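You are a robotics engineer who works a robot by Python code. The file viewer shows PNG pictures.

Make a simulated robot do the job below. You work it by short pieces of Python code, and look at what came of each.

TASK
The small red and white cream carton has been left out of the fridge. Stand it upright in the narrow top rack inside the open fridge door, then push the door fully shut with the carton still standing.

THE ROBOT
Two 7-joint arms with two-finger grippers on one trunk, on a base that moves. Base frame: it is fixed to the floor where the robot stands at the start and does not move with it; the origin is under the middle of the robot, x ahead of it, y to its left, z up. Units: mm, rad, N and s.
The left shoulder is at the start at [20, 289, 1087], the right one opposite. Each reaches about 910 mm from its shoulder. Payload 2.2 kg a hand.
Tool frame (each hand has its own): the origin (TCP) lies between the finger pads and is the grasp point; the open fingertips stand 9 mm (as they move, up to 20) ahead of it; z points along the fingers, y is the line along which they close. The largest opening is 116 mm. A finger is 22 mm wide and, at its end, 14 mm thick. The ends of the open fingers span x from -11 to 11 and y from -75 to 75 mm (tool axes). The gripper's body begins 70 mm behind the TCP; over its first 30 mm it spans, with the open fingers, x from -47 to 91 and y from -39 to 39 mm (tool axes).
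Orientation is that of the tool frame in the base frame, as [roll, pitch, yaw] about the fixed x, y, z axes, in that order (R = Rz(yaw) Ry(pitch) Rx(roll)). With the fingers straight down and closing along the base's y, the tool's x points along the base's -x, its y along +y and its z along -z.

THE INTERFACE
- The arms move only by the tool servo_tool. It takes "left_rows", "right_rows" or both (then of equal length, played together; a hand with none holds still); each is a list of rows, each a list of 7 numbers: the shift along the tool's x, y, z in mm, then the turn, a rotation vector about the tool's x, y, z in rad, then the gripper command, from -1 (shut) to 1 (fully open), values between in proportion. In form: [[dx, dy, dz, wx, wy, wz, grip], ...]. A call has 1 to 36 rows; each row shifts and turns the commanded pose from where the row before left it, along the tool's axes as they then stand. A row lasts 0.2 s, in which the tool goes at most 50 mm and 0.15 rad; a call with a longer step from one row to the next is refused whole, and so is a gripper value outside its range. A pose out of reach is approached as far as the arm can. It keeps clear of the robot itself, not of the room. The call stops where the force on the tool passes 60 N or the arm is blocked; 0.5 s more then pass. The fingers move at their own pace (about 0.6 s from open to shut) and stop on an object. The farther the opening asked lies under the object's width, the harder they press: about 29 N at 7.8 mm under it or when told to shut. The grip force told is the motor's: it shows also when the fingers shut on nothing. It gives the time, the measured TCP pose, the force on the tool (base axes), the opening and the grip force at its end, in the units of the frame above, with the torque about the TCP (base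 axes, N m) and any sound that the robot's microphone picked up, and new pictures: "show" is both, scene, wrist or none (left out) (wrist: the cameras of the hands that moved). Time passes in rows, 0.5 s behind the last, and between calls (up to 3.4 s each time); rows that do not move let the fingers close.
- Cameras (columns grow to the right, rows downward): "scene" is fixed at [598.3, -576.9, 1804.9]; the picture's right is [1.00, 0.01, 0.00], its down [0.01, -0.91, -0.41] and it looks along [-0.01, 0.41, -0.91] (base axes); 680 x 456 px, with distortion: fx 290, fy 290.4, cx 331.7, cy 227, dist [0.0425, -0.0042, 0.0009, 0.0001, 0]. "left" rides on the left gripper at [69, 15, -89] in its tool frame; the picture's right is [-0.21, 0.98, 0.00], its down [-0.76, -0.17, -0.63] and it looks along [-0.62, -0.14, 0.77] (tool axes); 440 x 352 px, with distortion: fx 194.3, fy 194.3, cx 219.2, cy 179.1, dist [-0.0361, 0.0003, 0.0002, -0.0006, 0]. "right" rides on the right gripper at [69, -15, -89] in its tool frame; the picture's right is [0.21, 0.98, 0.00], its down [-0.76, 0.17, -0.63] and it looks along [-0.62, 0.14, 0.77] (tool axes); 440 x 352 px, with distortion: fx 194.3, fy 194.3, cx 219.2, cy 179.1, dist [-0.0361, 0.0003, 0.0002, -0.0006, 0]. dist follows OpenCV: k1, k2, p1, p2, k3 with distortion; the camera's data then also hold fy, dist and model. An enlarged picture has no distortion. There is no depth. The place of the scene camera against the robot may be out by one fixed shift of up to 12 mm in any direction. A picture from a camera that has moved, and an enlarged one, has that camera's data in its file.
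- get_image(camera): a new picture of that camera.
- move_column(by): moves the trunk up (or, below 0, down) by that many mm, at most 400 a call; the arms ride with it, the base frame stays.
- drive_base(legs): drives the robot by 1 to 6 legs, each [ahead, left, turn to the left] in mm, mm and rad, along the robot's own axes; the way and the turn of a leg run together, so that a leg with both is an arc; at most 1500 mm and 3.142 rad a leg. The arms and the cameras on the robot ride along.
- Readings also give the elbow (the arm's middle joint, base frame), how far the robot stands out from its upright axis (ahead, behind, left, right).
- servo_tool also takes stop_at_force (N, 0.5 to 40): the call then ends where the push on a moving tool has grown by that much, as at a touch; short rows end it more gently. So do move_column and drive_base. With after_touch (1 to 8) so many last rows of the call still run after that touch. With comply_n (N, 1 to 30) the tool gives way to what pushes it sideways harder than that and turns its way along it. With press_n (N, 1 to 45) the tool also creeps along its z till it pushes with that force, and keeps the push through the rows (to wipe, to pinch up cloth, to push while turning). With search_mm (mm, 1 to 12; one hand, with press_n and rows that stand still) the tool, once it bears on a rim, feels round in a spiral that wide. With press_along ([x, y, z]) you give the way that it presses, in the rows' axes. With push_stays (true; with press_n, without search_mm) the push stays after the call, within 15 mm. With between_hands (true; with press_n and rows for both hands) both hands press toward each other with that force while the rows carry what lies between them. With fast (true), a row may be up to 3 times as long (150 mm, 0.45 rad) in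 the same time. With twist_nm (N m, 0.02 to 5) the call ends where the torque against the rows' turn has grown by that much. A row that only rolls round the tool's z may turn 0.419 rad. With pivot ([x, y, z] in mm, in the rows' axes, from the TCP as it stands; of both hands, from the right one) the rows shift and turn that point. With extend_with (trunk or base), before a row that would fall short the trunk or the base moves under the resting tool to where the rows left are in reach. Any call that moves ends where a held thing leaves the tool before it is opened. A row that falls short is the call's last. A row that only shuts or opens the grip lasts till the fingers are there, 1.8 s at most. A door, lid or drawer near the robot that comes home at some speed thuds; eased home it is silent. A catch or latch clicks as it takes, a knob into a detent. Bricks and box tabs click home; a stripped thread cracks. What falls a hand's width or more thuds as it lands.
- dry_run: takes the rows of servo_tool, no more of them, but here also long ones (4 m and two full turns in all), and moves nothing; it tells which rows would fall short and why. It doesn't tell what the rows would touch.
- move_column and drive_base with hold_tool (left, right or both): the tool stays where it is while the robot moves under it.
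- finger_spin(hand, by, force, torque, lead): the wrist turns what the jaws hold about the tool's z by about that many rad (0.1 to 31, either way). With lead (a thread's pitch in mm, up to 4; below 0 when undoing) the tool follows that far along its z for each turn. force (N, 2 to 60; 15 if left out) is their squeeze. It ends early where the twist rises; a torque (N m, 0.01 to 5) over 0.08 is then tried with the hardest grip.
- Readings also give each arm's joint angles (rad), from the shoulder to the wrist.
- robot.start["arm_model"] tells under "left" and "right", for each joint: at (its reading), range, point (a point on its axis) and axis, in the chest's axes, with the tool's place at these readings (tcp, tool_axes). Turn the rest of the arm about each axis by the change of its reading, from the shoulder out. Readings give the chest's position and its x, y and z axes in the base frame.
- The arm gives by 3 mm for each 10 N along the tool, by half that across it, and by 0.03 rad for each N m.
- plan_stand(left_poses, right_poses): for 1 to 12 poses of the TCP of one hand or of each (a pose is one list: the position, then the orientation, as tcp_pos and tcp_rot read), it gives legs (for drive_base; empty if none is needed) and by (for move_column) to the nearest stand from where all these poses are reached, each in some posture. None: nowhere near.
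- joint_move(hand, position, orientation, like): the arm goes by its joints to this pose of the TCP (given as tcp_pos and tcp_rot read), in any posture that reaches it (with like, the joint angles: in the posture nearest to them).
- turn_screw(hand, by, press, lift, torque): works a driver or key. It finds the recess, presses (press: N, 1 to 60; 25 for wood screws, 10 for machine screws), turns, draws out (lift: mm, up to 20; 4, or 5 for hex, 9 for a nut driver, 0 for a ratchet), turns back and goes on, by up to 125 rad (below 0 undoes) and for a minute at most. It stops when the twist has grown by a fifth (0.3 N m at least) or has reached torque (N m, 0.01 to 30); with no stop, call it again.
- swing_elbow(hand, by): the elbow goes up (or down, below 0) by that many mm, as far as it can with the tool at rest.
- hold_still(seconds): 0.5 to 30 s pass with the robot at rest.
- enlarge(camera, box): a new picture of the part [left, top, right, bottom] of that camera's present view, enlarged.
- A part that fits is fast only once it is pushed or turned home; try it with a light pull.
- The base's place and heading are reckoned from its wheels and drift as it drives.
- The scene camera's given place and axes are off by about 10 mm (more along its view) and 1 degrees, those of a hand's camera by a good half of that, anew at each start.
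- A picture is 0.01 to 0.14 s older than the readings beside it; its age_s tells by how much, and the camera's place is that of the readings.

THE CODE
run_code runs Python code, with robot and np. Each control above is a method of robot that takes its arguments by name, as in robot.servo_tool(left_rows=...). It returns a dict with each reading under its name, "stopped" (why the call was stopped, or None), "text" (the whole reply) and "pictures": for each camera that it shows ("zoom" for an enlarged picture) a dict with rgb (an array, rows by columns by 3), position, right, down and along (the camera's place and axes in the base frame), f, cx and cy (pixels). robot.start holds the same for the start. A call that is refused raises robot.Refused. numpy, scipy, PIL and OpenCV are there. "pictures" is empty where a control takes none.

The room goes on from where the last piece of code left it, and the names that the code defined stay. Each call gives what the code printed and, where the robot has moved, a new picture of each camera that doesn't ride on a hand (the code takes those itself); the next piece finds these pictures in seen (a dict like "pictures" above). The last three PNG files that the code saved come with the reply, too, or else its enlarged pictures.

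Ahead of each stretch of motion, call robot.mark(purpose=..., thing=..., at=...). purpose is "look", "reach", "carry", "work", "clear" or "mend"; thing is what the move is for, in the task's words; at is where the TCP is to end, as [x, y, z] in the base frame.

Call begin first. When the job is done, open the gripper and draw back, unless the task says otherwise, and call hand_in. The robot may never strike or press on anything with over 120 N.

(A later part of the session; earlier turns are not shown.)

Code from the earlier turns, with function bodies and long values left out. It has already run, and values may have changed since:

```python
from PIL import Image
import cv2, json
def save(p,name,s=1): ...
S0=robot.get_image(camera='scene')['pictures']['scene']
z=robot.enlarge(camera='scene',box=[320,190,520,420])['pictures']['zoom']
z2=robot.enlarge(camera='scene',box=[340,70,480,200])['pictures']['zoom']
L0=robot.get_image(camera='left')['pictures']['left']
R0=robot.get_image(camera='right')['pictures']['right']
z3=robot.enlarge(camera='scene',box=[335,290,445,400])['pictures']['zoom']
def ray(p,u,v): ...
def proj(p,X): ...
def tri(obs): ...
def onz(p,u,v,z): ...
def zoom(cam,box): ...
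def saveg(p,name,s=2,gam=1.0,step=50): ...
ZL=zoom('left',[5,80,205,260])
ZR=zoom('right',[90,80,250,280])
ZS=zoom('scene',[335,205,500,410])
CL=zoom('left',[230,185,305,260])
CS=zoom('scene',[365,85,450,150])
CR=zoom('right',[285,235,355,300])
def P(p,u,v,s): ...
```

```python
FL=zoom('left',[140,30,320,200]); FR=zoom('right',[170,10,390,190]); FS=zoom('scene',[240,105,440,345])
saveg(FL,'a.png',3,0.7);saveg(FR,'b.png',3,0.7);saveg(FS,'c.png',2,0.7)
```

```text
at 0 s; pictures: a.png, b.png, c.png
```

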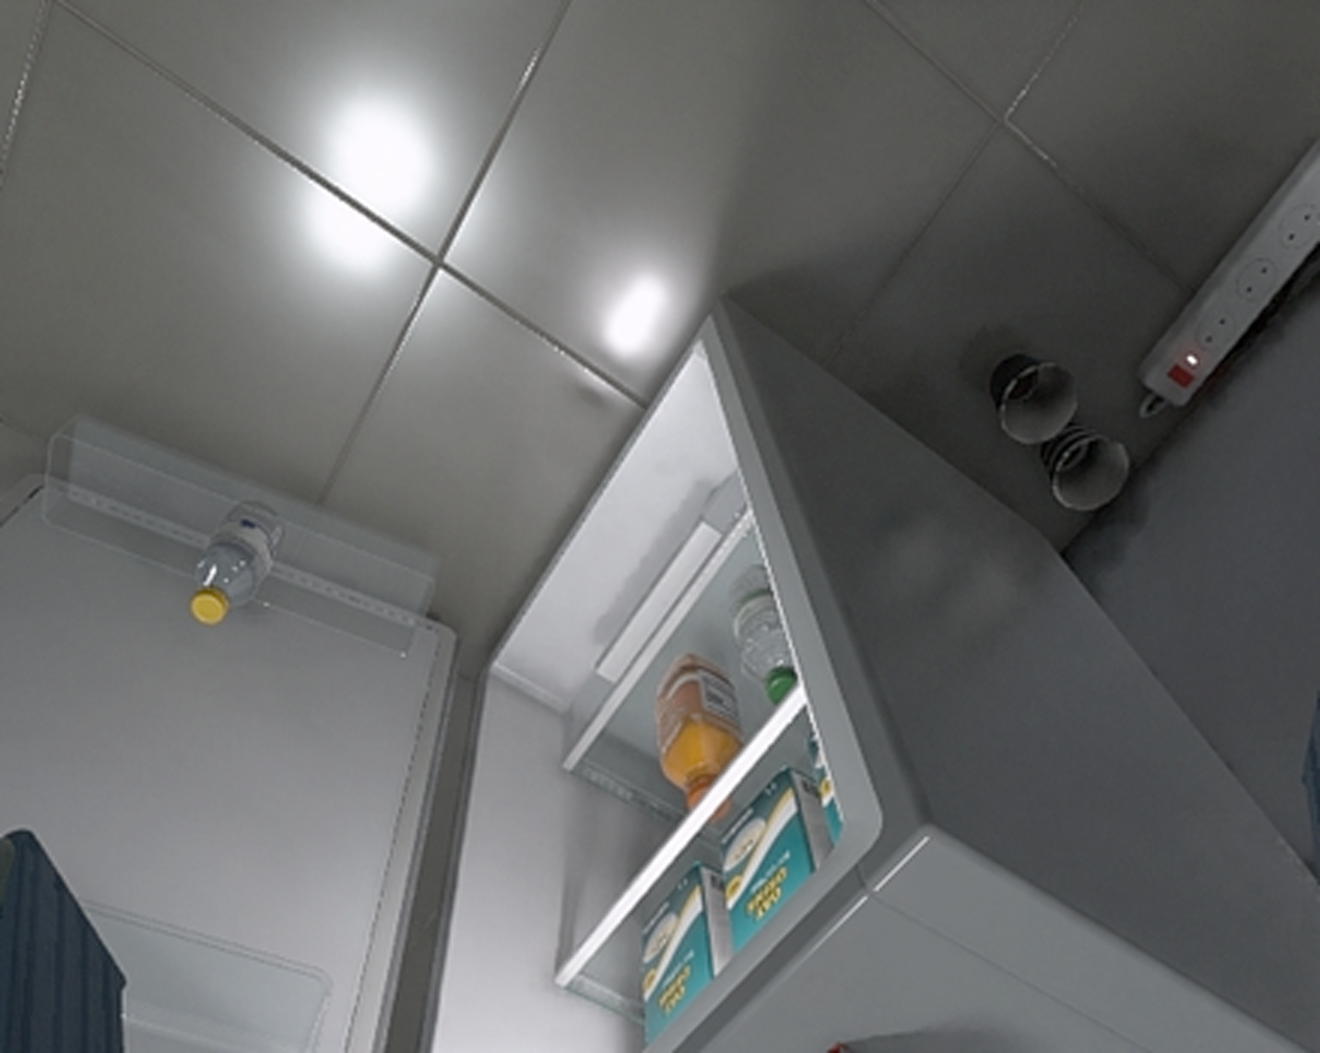

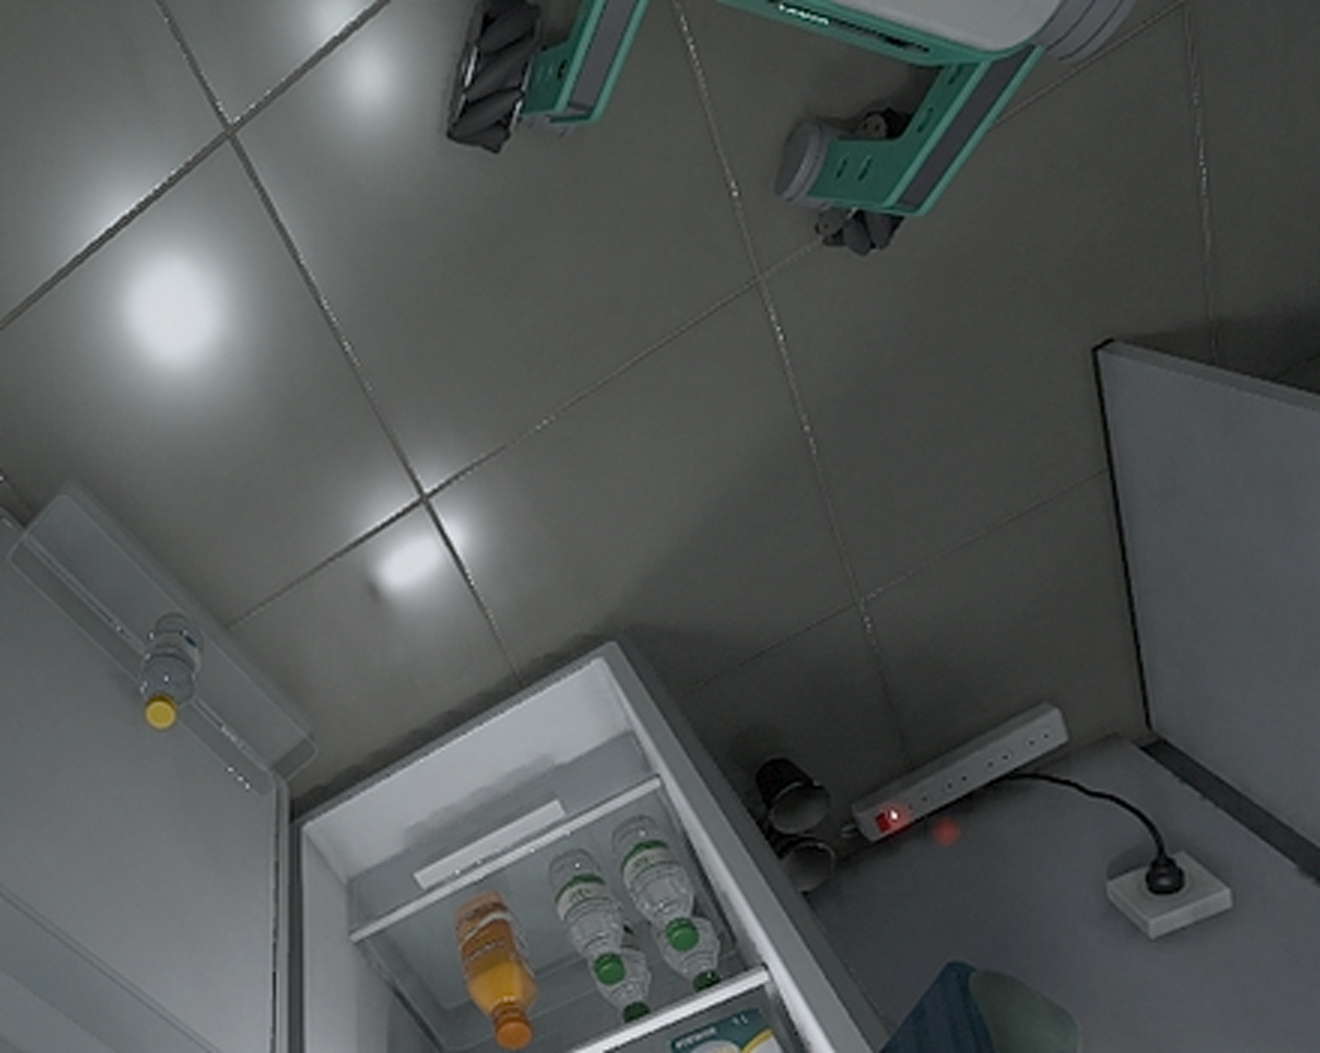

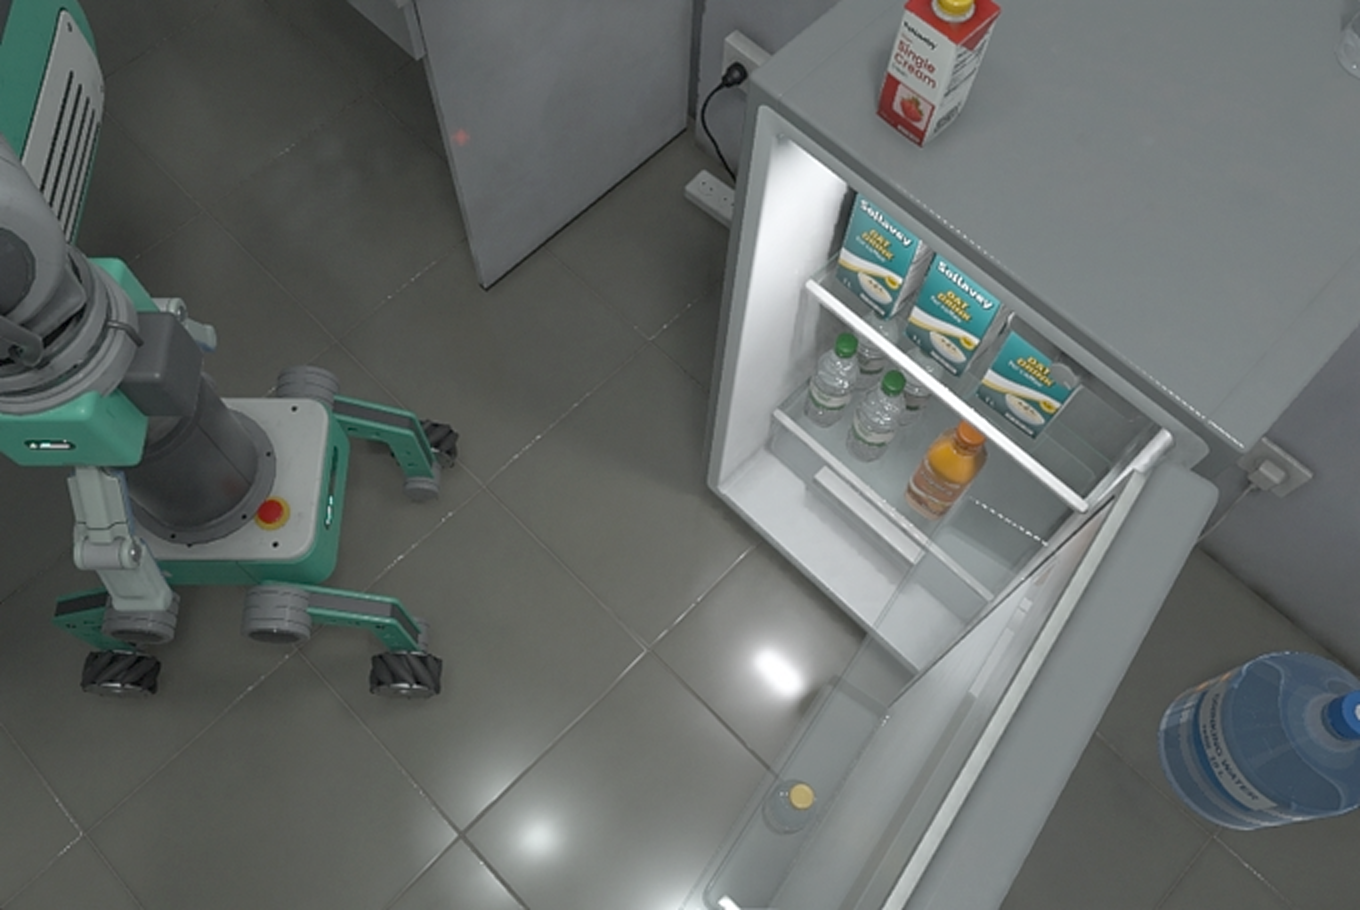

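```python
from scipy.optimize import least_squares
from scipy.spatial.transform import Rotation as Rot
for p in (S0,ZS,CS,FS,z,z2,z3): p['cam']='scene'
for p in (L0,ZL,CL,FL): p['cam']='left'
for p in (R0,ZR,CR,FR): p['cam']='right'
def zoom(cam,box):
    p=robot.enlarge(camera=cam,box=box)['pictures']['zoom'];p['cam']=cam;return p
def shot(cam):
    p=robot.get_image(camera=cam)['pictures'][cam];p['cam']=cam;return p
CAL={c:np.zeros(6) for c in('scene','left','right')}
def cor(p,cal=None):
    c=(cal or CAL)[p['cam']]
    M=np.array([p['right'],p['down'],p['along']]).T
    U,_,Vt=np.linalg.svd(M);M=U@Vt
    q=dict(p);q['position']=np.array(p['position'])+M@c[:3]
    M2=M@Rot.from_rotvec(c[3:]).as_matrix()
    q['right'],q['down'],q['along']=M2.T
    return q
PTS={
'T1':[P(FL,440,264,3),P(FR,425,497,3),P(FS,647,650,2),P(ZS,297,318,2)],
'T2':[P(FR,230,131,3),P(FS,461,833,2),P(ZS,76,537,2)],
'T3':[P(FR,761,278,3),P(FS,484,487,2)],
'T4':[P(FL,1005,120,3),P(FR,860,601,3),P(FS,651,340,2)],
'T5':[P(ZS,297,787,2),P(ZL,730,88,3)],
'g1':[P(FS,846,343,2),P(FR,682,936,3)],
'g2':[P(FS,893,381,2),P(FR,609,970,3)],
'or':[P(ZS,678,65,2),P(FR,513,1032,3)],
'ye':[P(FL,209,607,3),P(FR,160,713,3),P(FS,801,796,2),P(ZL,974,287,3),P(ZR,790,262,3),P(ZS,478,492,2)],
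'cbl':[P(CL,555,188,3),P(CS,458,694,2),P(CR,674,212,3)],
'cbr':[P(CL,389,335,3),P(CS,627,820,2),P(CR,434,279,3)],
'ctl':[P(CL,677,718,3),P(CS,563,297,2)],
'ctr':[P(CL,467,868,3),P(CS,759,436,2)],
'ctbl':[P(CL,912,813,3),P(CS,722,170,2)],
'cap':[P(CL,700,922,3),P(CS,757,243,2)],
'seam':[P(FL,872,893,3),P(CS,104,630,2)],
'desk':[P(FR,1095,348,3),P(FS,486,290,2)],
'fh':[P(ZL,1113,1017,3),P(ZR,890,1007,3),P(ZS,1000,85,2)],
}
def BA(PTS):
    names=list(PTS);X0=np.array([tri(PTS[n])[0] for n in names])
    cams=['scene','left','right']
    def res(x):
        cal={c:x[6*i:6*i+6] for i,c in enumerate(cams)};X=x[18:].reshape(-1,3);r=[]
        for c,(a,b) in zip(cams,[(10,.012),(4,.007),(4,.007)]): r+=list(cal[c][:3]/a)+list(cal[c][3:]/b)
        cache={}
        for n,Xi in zip(names,X):
            for p,u,v in PTS[n]:
                if id(p) not in cache: cache[id(p)]=cor(p,cal)
                sg=max(0.7,p['f']*0.0008)
                r+=list((proj(cache[id(p)],Xi)-[u,v])/sg)
            if n[0]=='T': r.append(Xi[2]/1.5)
        return np.array(r)
    s=least_squares(res,np.r_[np.zeros(18),X0.ravel()],loss='soft_l1',x_scale='jac')
    return {c:s.x[6*i:6*i+6] for i,c in enumerate(cams)},dict(zip(names,s.x[18:].reshape(-1,3))),s
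CAL,XP,s=BA(PTS)
np.set_printoptions(suppress=True,precision=4)
print(CAL,s.cost)
def T(obs): return tri([(cor(p),u,v) for p,u,v in obs])
for n in PTS: print(n,XP[n].round(1),T(PTS[n])[1])
```

```text
{'scene': array([-5.7705,  2.0988, 24.2038, -0.0164,  0.0048,  0.0052]), 'left': array([ 0.9761,  5.2585, -8.6669, -0.0017, -0.0013, -0.0051]), 'right': array([-1.3111, -2.0272,  3.1397,  0.002 ,  0.0051,  0.0036])} 12.293703013507978
T1 [ 592.7 -137.2   -0. ] [2.4, 0.7, 2.4, 0.9]
T2 [ 308.4 -425.    -0. ] [0.1, 0.9, 1.0]
T3 [306.1 147.2  -0. ] [1.3, 1.3]
T4 [592.6 438.3  -0.2] [0.5, 0.2, 0.5]
T5 [ 596.5 -711.8    0.2] [0.1, 0.1]
g1 [865.  192.4 426.5] [1.7, 1.7]
g2 [925.6 133.6 426.4] [1.7, 1.7]
or [1017.8   46.7  446.8] [1.4, 1.4]
ye [ 790.9 -400.1  296.6] [0.7, 0.5, 0.2, 1.2, 0.7, 0.8]
cbl [ 790.8  101.9 1002.9] [0.2, 0.4, 0.3]
cbr [ 827.7   64.9 1002.2] [0.1, 0.1, 0.1]
ctl [ 789.8  102.2 1124.5] [0.0, 0.0]
ctr [ 827.3   64.6 1124.2] [0.0, 0.0]
ctbl [ 827.3  139.6 1123.4] [0.0, 0.0]
cap [ 826.6  101.3 1139.3] [0.4, 0.4]
seam [ 707.7  121.7 1001.4] [0.6, 0.6]
desk [285.3 540.    2.4] [0.5, 0.5]
fh [1052.2 -220.4  996.8] [1.3, 1.2, 0.3]
at 0 s; pictures: none, as the robot has not moved
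```

```python
def savec(p,name,s=3,clip=3.0):
    g=cv2.cvtColor(p['rgb'],cv2.COLOR_RGB2LAB)
    g[...,0]=cv2.createCLAHE(clip,(3,3)).apply(g[...,0])
    a=cv2.cvtColor(g,cv2.COLOR_LAB2RGB)
    a=cv2.resize(a,None,fx=s,fy=s,interpolation=cv2.INTER_CUBIC)
    Image.fromarray(a).save(name);return a
AL=zoom('left',[10,145,110,230]);AR=zoom('right',[105,135,170,190]);AS=zoom('scene',[338,325,410,385])
savec(AL,'a.png');savec(AR,'b.png');savec(AS,'c.png',2);
```

```text
at 0 s; pictures: a.png, b.png, c.png
```

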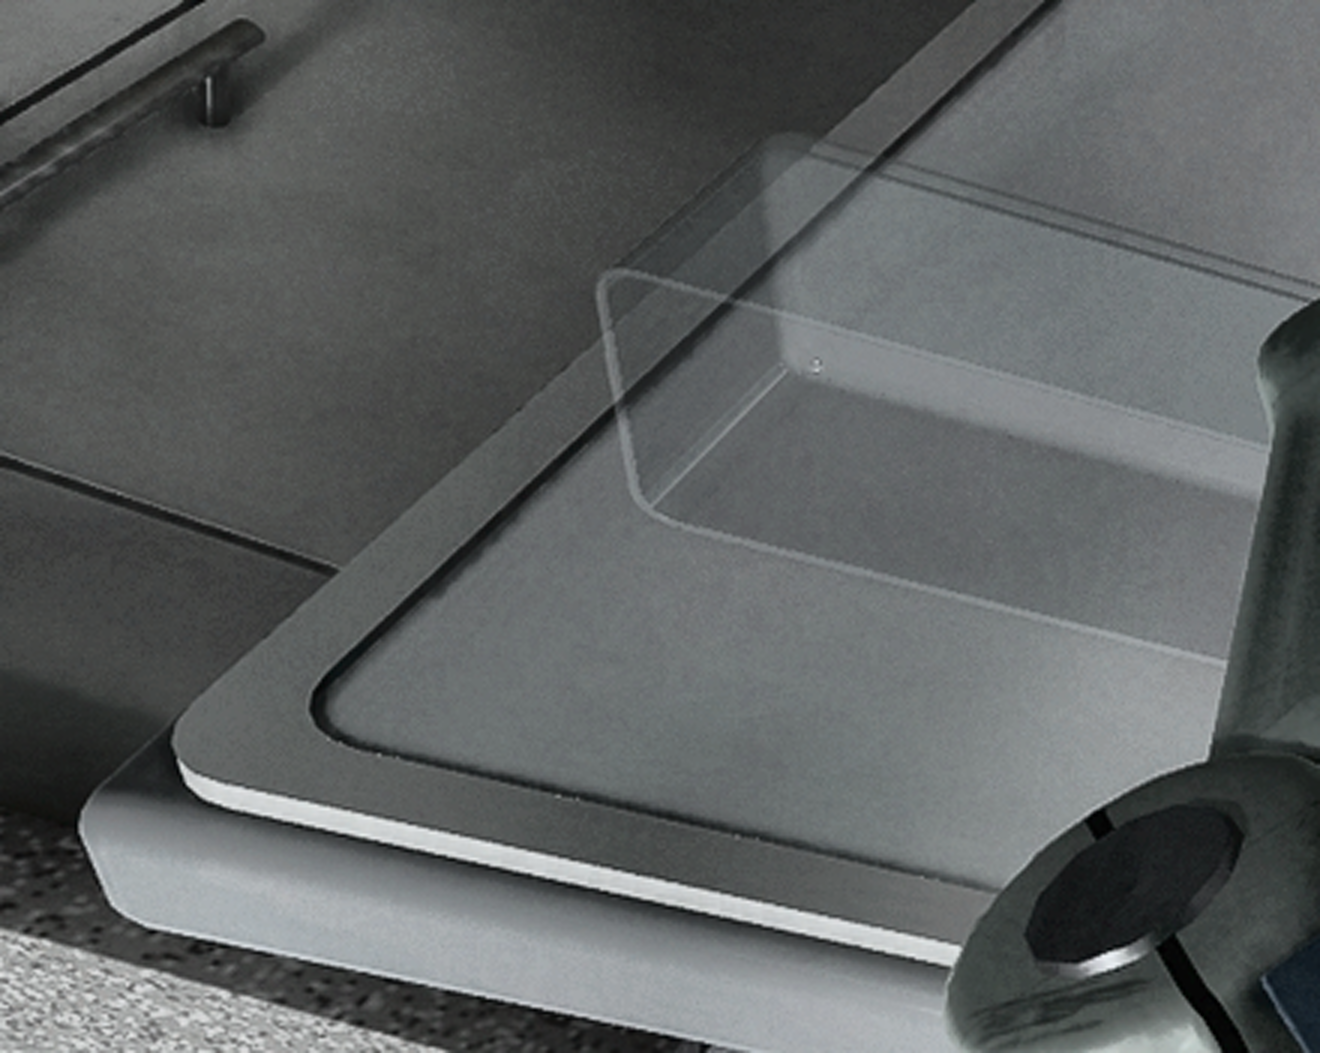

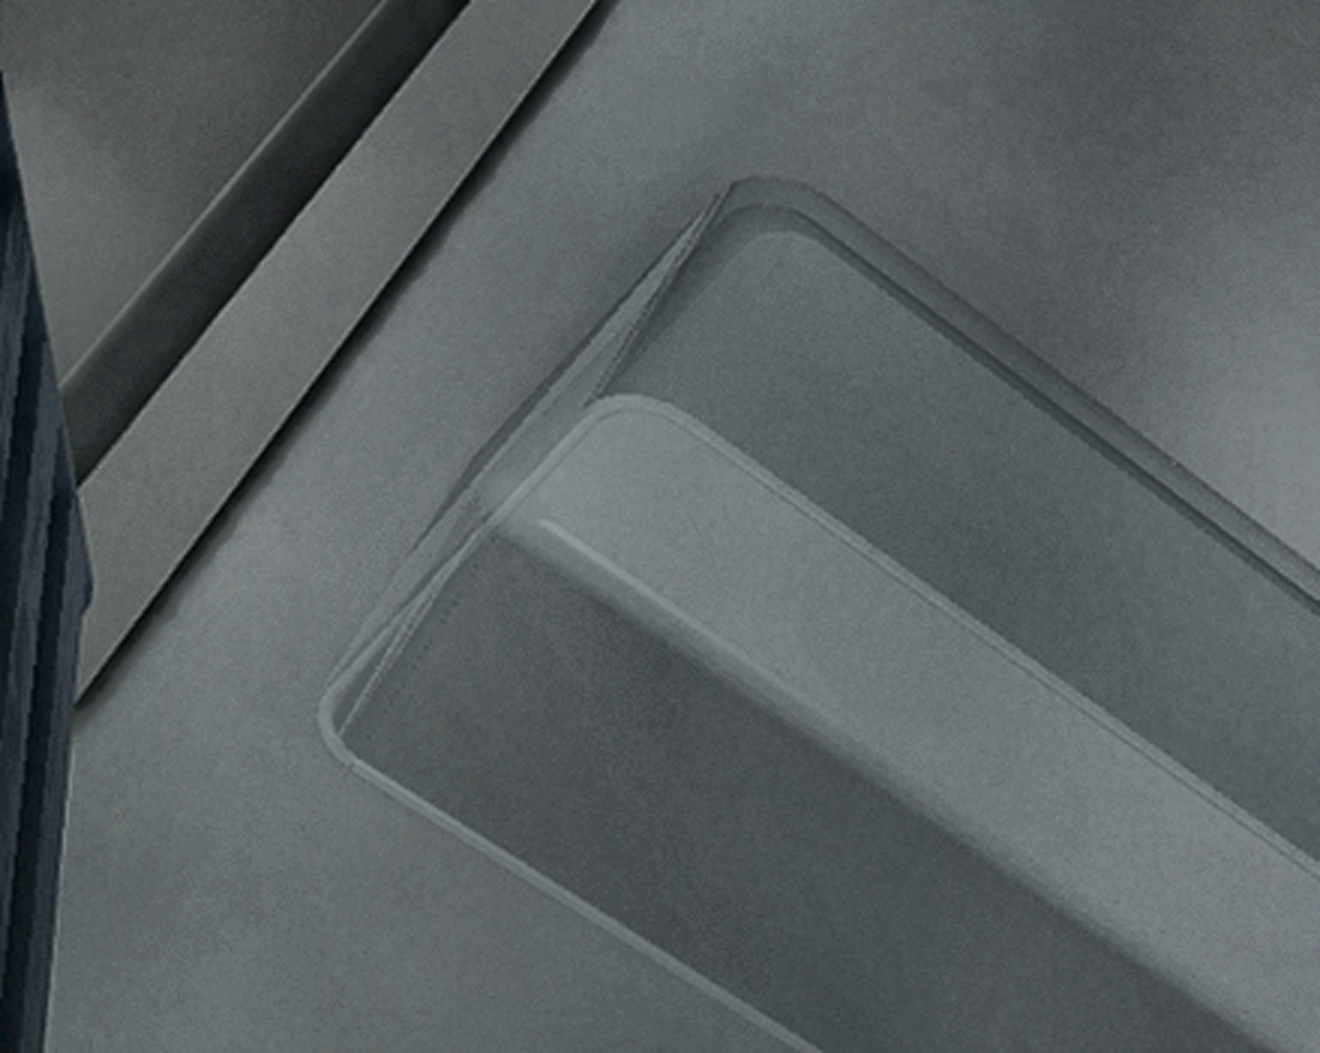

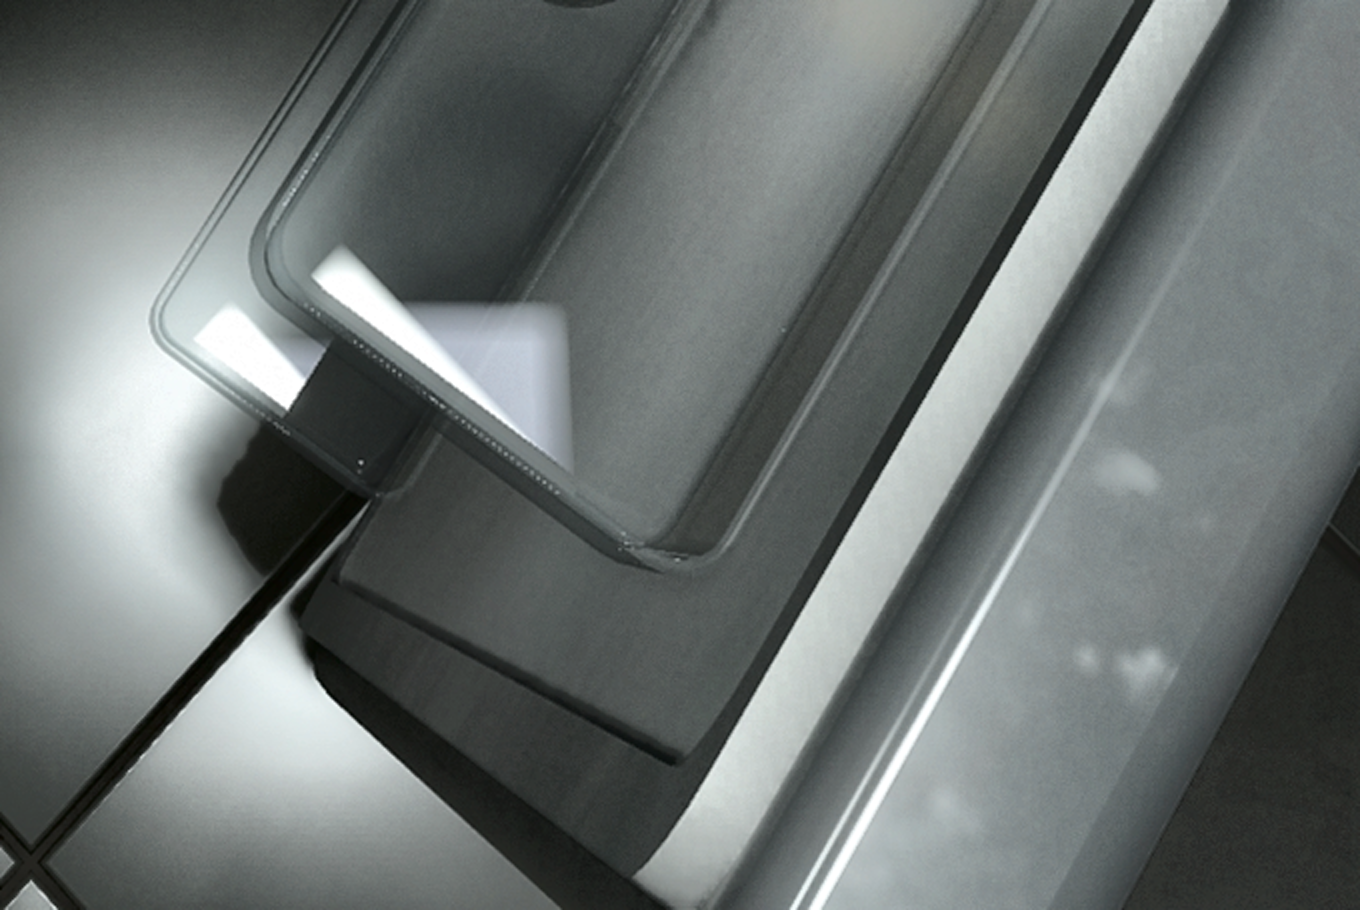

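```python
BL=zoom('left',[130,175,200,265]);BR=zoom('right',[185,190,245,280]);BS=zoom('scene',[405,205,495,270])
savec(BL,'a.png');savec(BR,'b.png');savec(BS,'c.png',2);
```

```text
at 0 s; pictures: a.png, b.png, c.png
```

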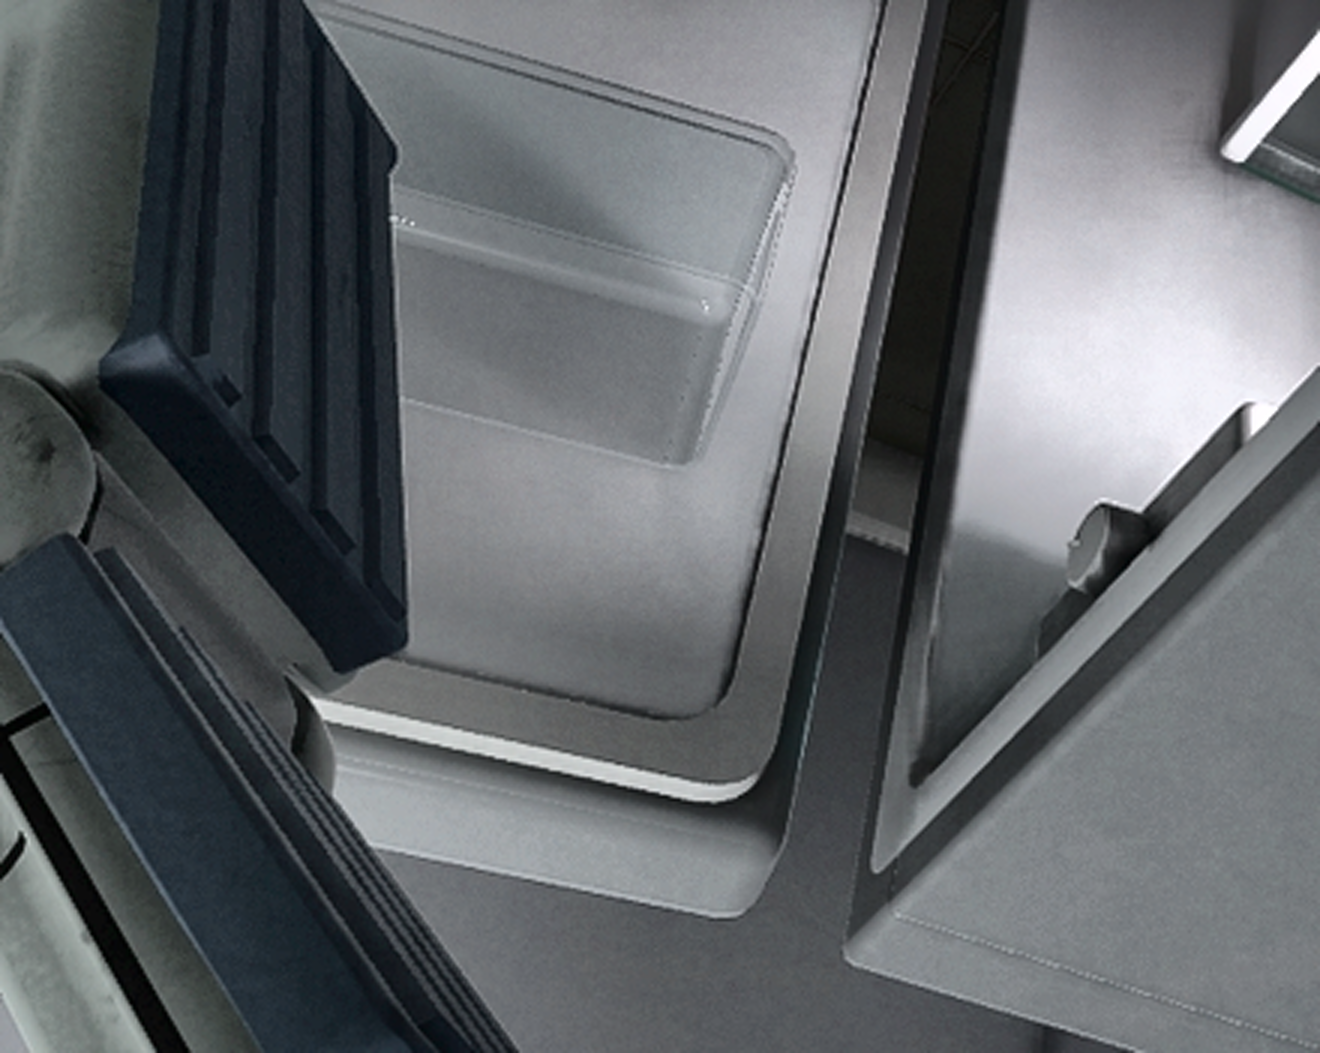

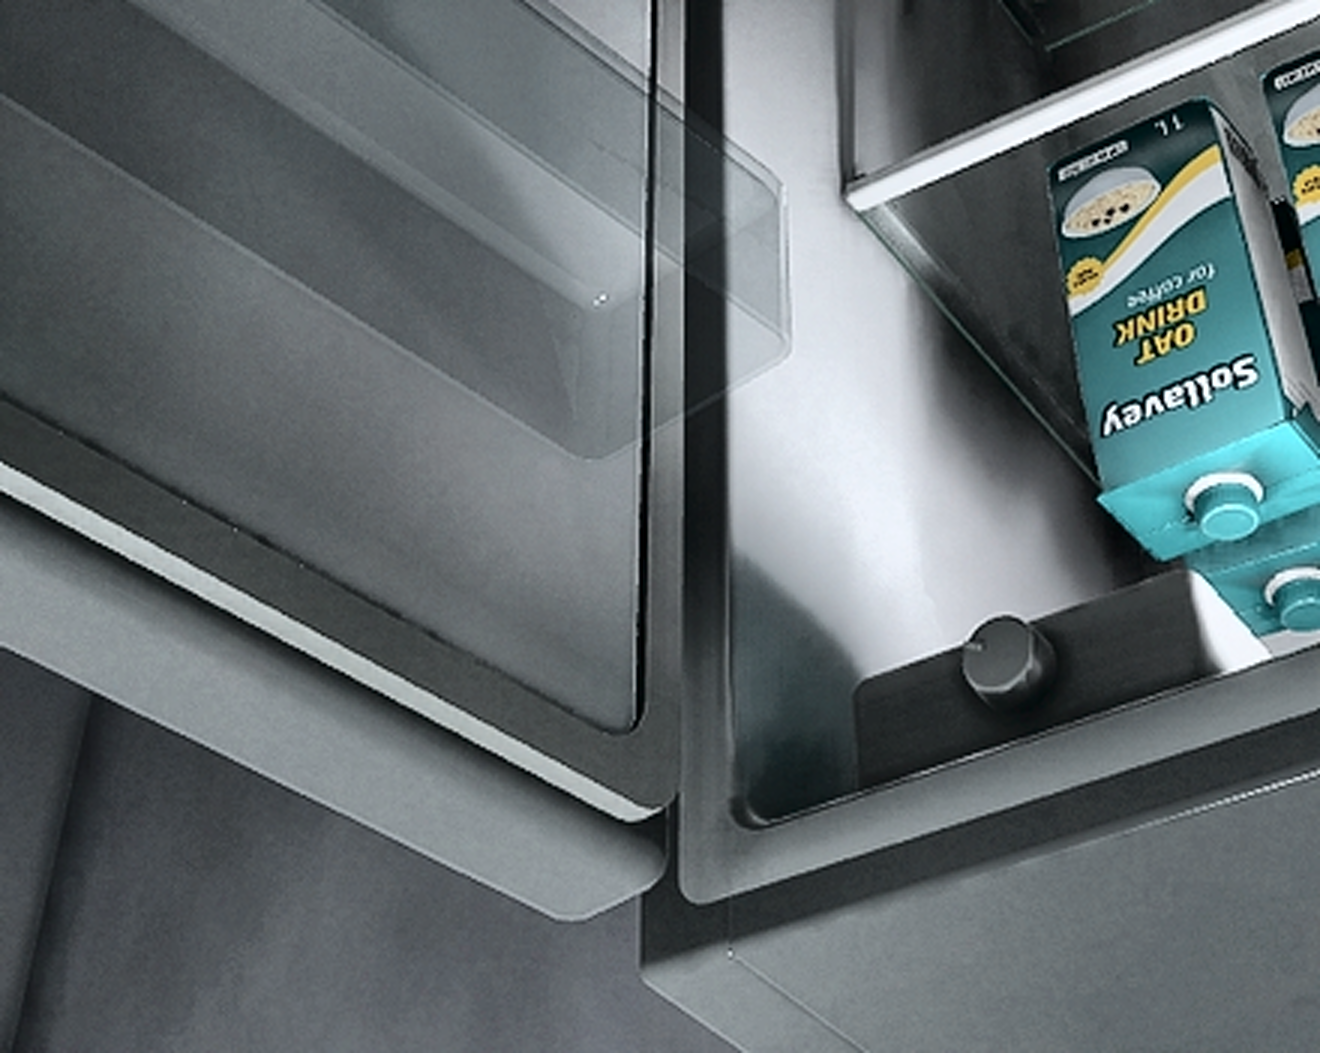

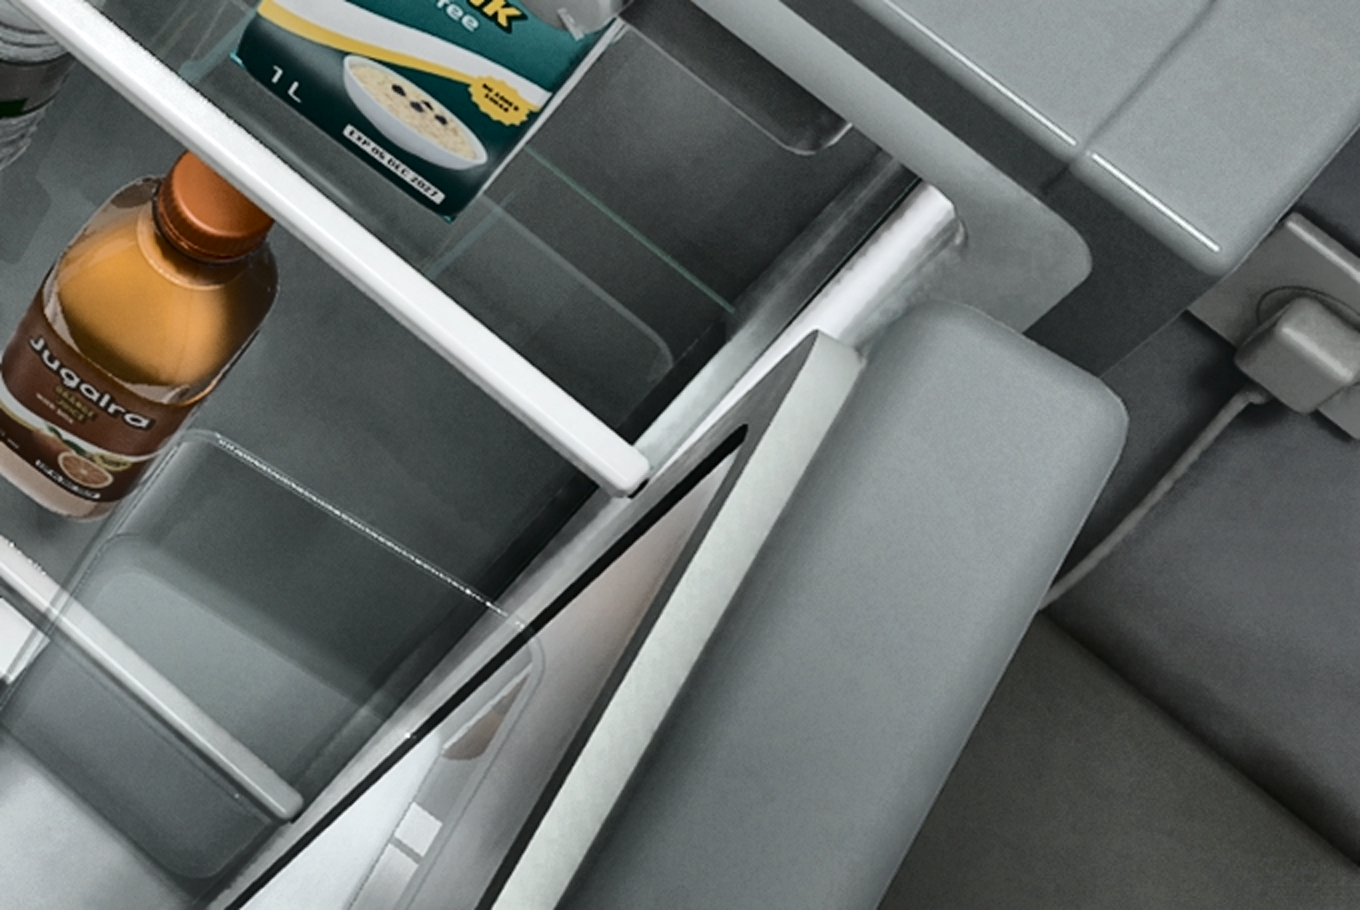

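```python
def PP(p,s,*uv): return [P(p,u,v,s) for u,v in uv]
LINES={
'rimF':PP(AL,3,(660,279),(1260,448))+PP(AR,3,(720,441),(1310,868))+PP(BR,3,(740,308))+PP(BL,3,(420,194),(720,280))+PP(BS,2,(165,455),(60,605)),
'rimB':PP(AL,3,(700,534),(1220,663))+PP(AR,3,(400,790),(810,1048))+PP(BL,3,(410,400),(660,463))+PP(BR,3,(10,102),(560,448))+PP(AS,2,(745,515),(1040,10))+PP(BS,2,(510,725),(420,895)),
'gask':PP(AL,3,(230,786),(950,940))+PP(BL,3,(330,703),(690,780))+PP(BR,3,(5,465),(630,803))+PP(AS,2,(700,790),(1150,5))+PP(BS,2,(800,365),(500,900)),
'outer':PP(AL,3,(200,938),(690,1048))+PP(BL,3,(380,850),(710,915))+PP(BR,3,(5,648),(550,913))+PP(AS,2,(1125,900),(1355,485))+PP(BS,2,(1110,480),(880,905)),
'botF':PP(AL,3,(850,152),(1310,284))+PP(AR,3,(850,210),(1310,565))+PP(BL,3,(330,3),(760,127))+PP(BR,3,(520,5),(760,165)),
'floorB':PP(AL,3,(850,388),(1250,497))+PP(AR,3,(560,575),(1250,1035))+PP(BL,3,(420,245),(690,320))+PP(BR,3,(150,10),(570,295))+PP(AS,2,(690,505),(975,15)),
}
H0=np.array([1030.,-235.])
def fitl(LINES):
    names=list(LINES)
    rays={n:[ray(cor(p),u,v) for p,u,v in LINES[n]] for n in names}
    def res(x):
        th=x[0];U=np.array([np.cos(th),np.sin(th),0]);N=np.array([np.sin(th),-np.cos(th),0]);r=[]
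        for i,n in enumerate(names):
            X=np.r_[H0,0]+N*x[1+2*i]+[0,0,x[2+2*i]]
            for o,d in rays[n]:
                c=np.cross(d,U);r.append((X-o)@c/np.linalg.norm(c))
        return np.array(r)
    s=least_squares(res,np.r_[-2.2,np.tile([30,800],len(names))],loss='soft_l1')
    return s,names
s,names=fitl(LINES)
th=s.x[0];print(np.degrees(th),dict(zip(names,s.x[1:].reshape(-1,2).round(1).tolist())));print(s.fun.round(1))
U=np.array([np.cos(th),np.sin(th),0]);N=np.array([np.sin(th),-np.cos(th),0]);O=np.r_[H0,0]
def D(X): X=np.array(X)-O;return np.array([X@U,X@N,X[2]]).round(1)
def W(u,n,z): return O+U*u+N*n+[0,0,z]
for nm,ob in dict(freeF=[P(AL,606,276,3),P(AR,622,400,3)],freeB=[P(AL,648,512,3),P(AR,325,725,3),P(AS,690,566,2)],
  hingeF=[P(BR,788,345,3),P(BS,198,433,2)],hingeB=[P(BL,690,462,3),P(BR,590,459,3),P(BS,538,645,2)],
  doorHo=[P(BL,738,915,3),P(BR,570,919,3),P(BS,1120,405,2)],doorFo=[P(AL,125,918,3),P(ZS,565,880,2)],seam2=[P(BL,897,913,3),P(BR,731,955,3),P(BS,1085,150,2)]).items():
    X,e=T(ob);print(nm,X,e,D(X))
print('handle',[ (zz,D(onz(cor(ZS),*P(ZS,661,857,2)[1:],zz))) for zz in (800,850,900,950)])
```

```text
-124.73734089766707 {'rimF': [148.7, 869.7], 'rimB': [49.0, 868.2], 'gask': [49.8, 984.6], 'outer': [-11.7, 992.8], 'botF': [151.2, 800.6], 'floorB': [51.0, 801.3]}
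[-0.2  0.3 -1.4 -0.2  0.6 -0.2  0.6  1.1 -0.8  2.2  1.  -0.4 -0.4 -0.
 -0.4 -0.4 -0.3 -0.4 -0.4  0.1  1.8  0.9 -0.6  0.4 -0.5 -0.4  0.3  0.1
 -0.1 -0.7  0.6  0.6  2.6  0.5 -0.6 -0.8 -1.5 -0.5  0.4  0.3 -0.   1.
 -0.1 -1.3 -0.3  0.1 -1.   5.9  0.2  0.1  0.   0.6 -0.2  0.3  0.8 -1.3
 -1.   0.4 -0.2]
freeF [ 640.9 -540.   870.5] [0.5, 0.5] [472.4 146.  870.5]
freeB [ 717.1 -592.6  870. ] [1.2, 1.4, 1.3] [472.2  53.4 870. ]
hingeF [ 873.4 -208.2  866. ] [0.2, 0.2] [ 67.2 144.  866. ]
hingeB [ 947.5 -262.2  867.3] [0.4, 0.4, 0.1] [ 69.4  52.3 867.3]
doorHo [1028.1 -250.   992.6] [0.4, 0.4, 0.8] [ 13.4  -7.  992.6]
doorFo [ 735.  -673.9  994.1] [0.9, 0.9] [528.8  -7.7 994.1]
seam2 [1028.2 -194.5  998.9] [0.5, 0.7, 0.4] [-32.3  24.6 998.9]
handle [(800, array([483.6, -95.4, 800. ])), (850, array([485.6, -81.9, 850. ])), (900, array([487.7, -68.4, 900. ])), (950, array([489.7, -54.9, 950. ]))]
at 0 s; pictures: none, as the robot has not moved
```

```python
A_=np.array([1,1,0])/2**.5;B_=np.array([1,-1,0])/2**.5
s1=XP['seam'];s2=np.array([1028.2,-194.5,998.9]);print('front dir',np.degrees(np.arctan2(*(s1-s2)[1::-1])))
def F(X): X=np.array(X)-s2;return np.array([X@A_,-X@B_,X[2]+s2[2]]).round(1)
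for nm,ob in dict(knob=[P(BL,1090,545,3),P(BR,1000,660,3)],open=[P(BL,915,785,3),P(BR,750,828,3),P(BS,965,235,2)],frame=[P(BL,878,872,3),P(BR,692,900,3),P(BS,1090,265,2)],shelf=[P(BL,1232,158,3),P(BR,852,203,3),P(BS,635,478,2)],corner=[P(BL,847,955,3),P(BR,643,970,3),P(BS,1218,270,2)]).items():
    X,e=T(ob);print(nm,X,e,F(X),D(X))
cF=cor(FS);cS=cor(S0)
for nm,(u,v,zz) in dict(wFR=(441,690,50),wFRc=(405,692,50),wRR=(120,692,50),wFL=(458,435,50),deskTop=(410,5,750)).items(): print(nm,onz(cF,u/2,v/2,zz).round())
for zz in (700,750,800,900): print('table',zz,onz(cS,24,187,zz).round(),onz(cS,0,176,zz).round(),onz(cS,70,110,zz).round(),'desk',onz(cS,269,103,zz).round())
print('door bottom free',T([P(ZL,815,167,3),P(ZR,628,64,3),P(AS,303,632,2)]))
print('bottle',onz(cS,524,120,1002).round())
save(zoom('scene',[0,0,300,300]),'a.png',2)
saveg(zoom('scene',[215,0,325,100]),'b.png',2,0.7)
saveg(zoom('scene',[330,340,620,456]),'c.png',2,0.7)
```

```text
front dir 135.38753985644954
knob [ 952.4 -114.7  924.2] [1.0, 1.0] [  2.8 110.  924.2] [-54.6 132.3 924.2]
open [1021.6 -191.9  956.6] [0.0, 3.6, 3.5] [ -2.8   6.5 956.6] [-30.6  31.5 956.6]
frame [1037.8 -208.1  976.2] [0.9, 2.5, 3.3] [ -2.8 -16.4 976.2] [-26.6   8.9 976.2]
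shelf [1096.6 -110.3  582.2] [0.2, 0.5, 0.6] [107.9  11.2 582.2] [-140.4   16.3  582.2]
corner [1052.7 -220.4  996.1] [0.6, 0.5, 0.9] [ -1.  -35.6 996.1] [-24.9 -10.3 996.1]
wFR [ 270. -217.   50.]
wFRc [ 215. -220.   50.]
wRR [-229. -223.   50.]
wFL [265. 220.  50.]
deskTop [296. 480. 750.]
table 700 [-679.   64.  700.] [-793.  115.  700.] [-640.  481.  700.] desk [280. 551. 700.]
table 750 [-620.   35.  750.] [-729.   83.  750.] [-583.  433.  750.] desk [295. 500. 750.]
table 800 [-561.    5.  800.] [-665.   52.  800.] [-526.  384.  800.] desk [309. 448. 800.]
table 900 [-444.  -53.  900.] [-537.  -11.  900.] [-412.  287.  900.] desk [338. 344. 900.]
door bottom free (array([ 694. , -637.3,   45.2]), [1.3, 1.5, 2.0])
bottle [1241.  163. 1002.]
at 0 s; pictures: a.png, b.png, c.png
```

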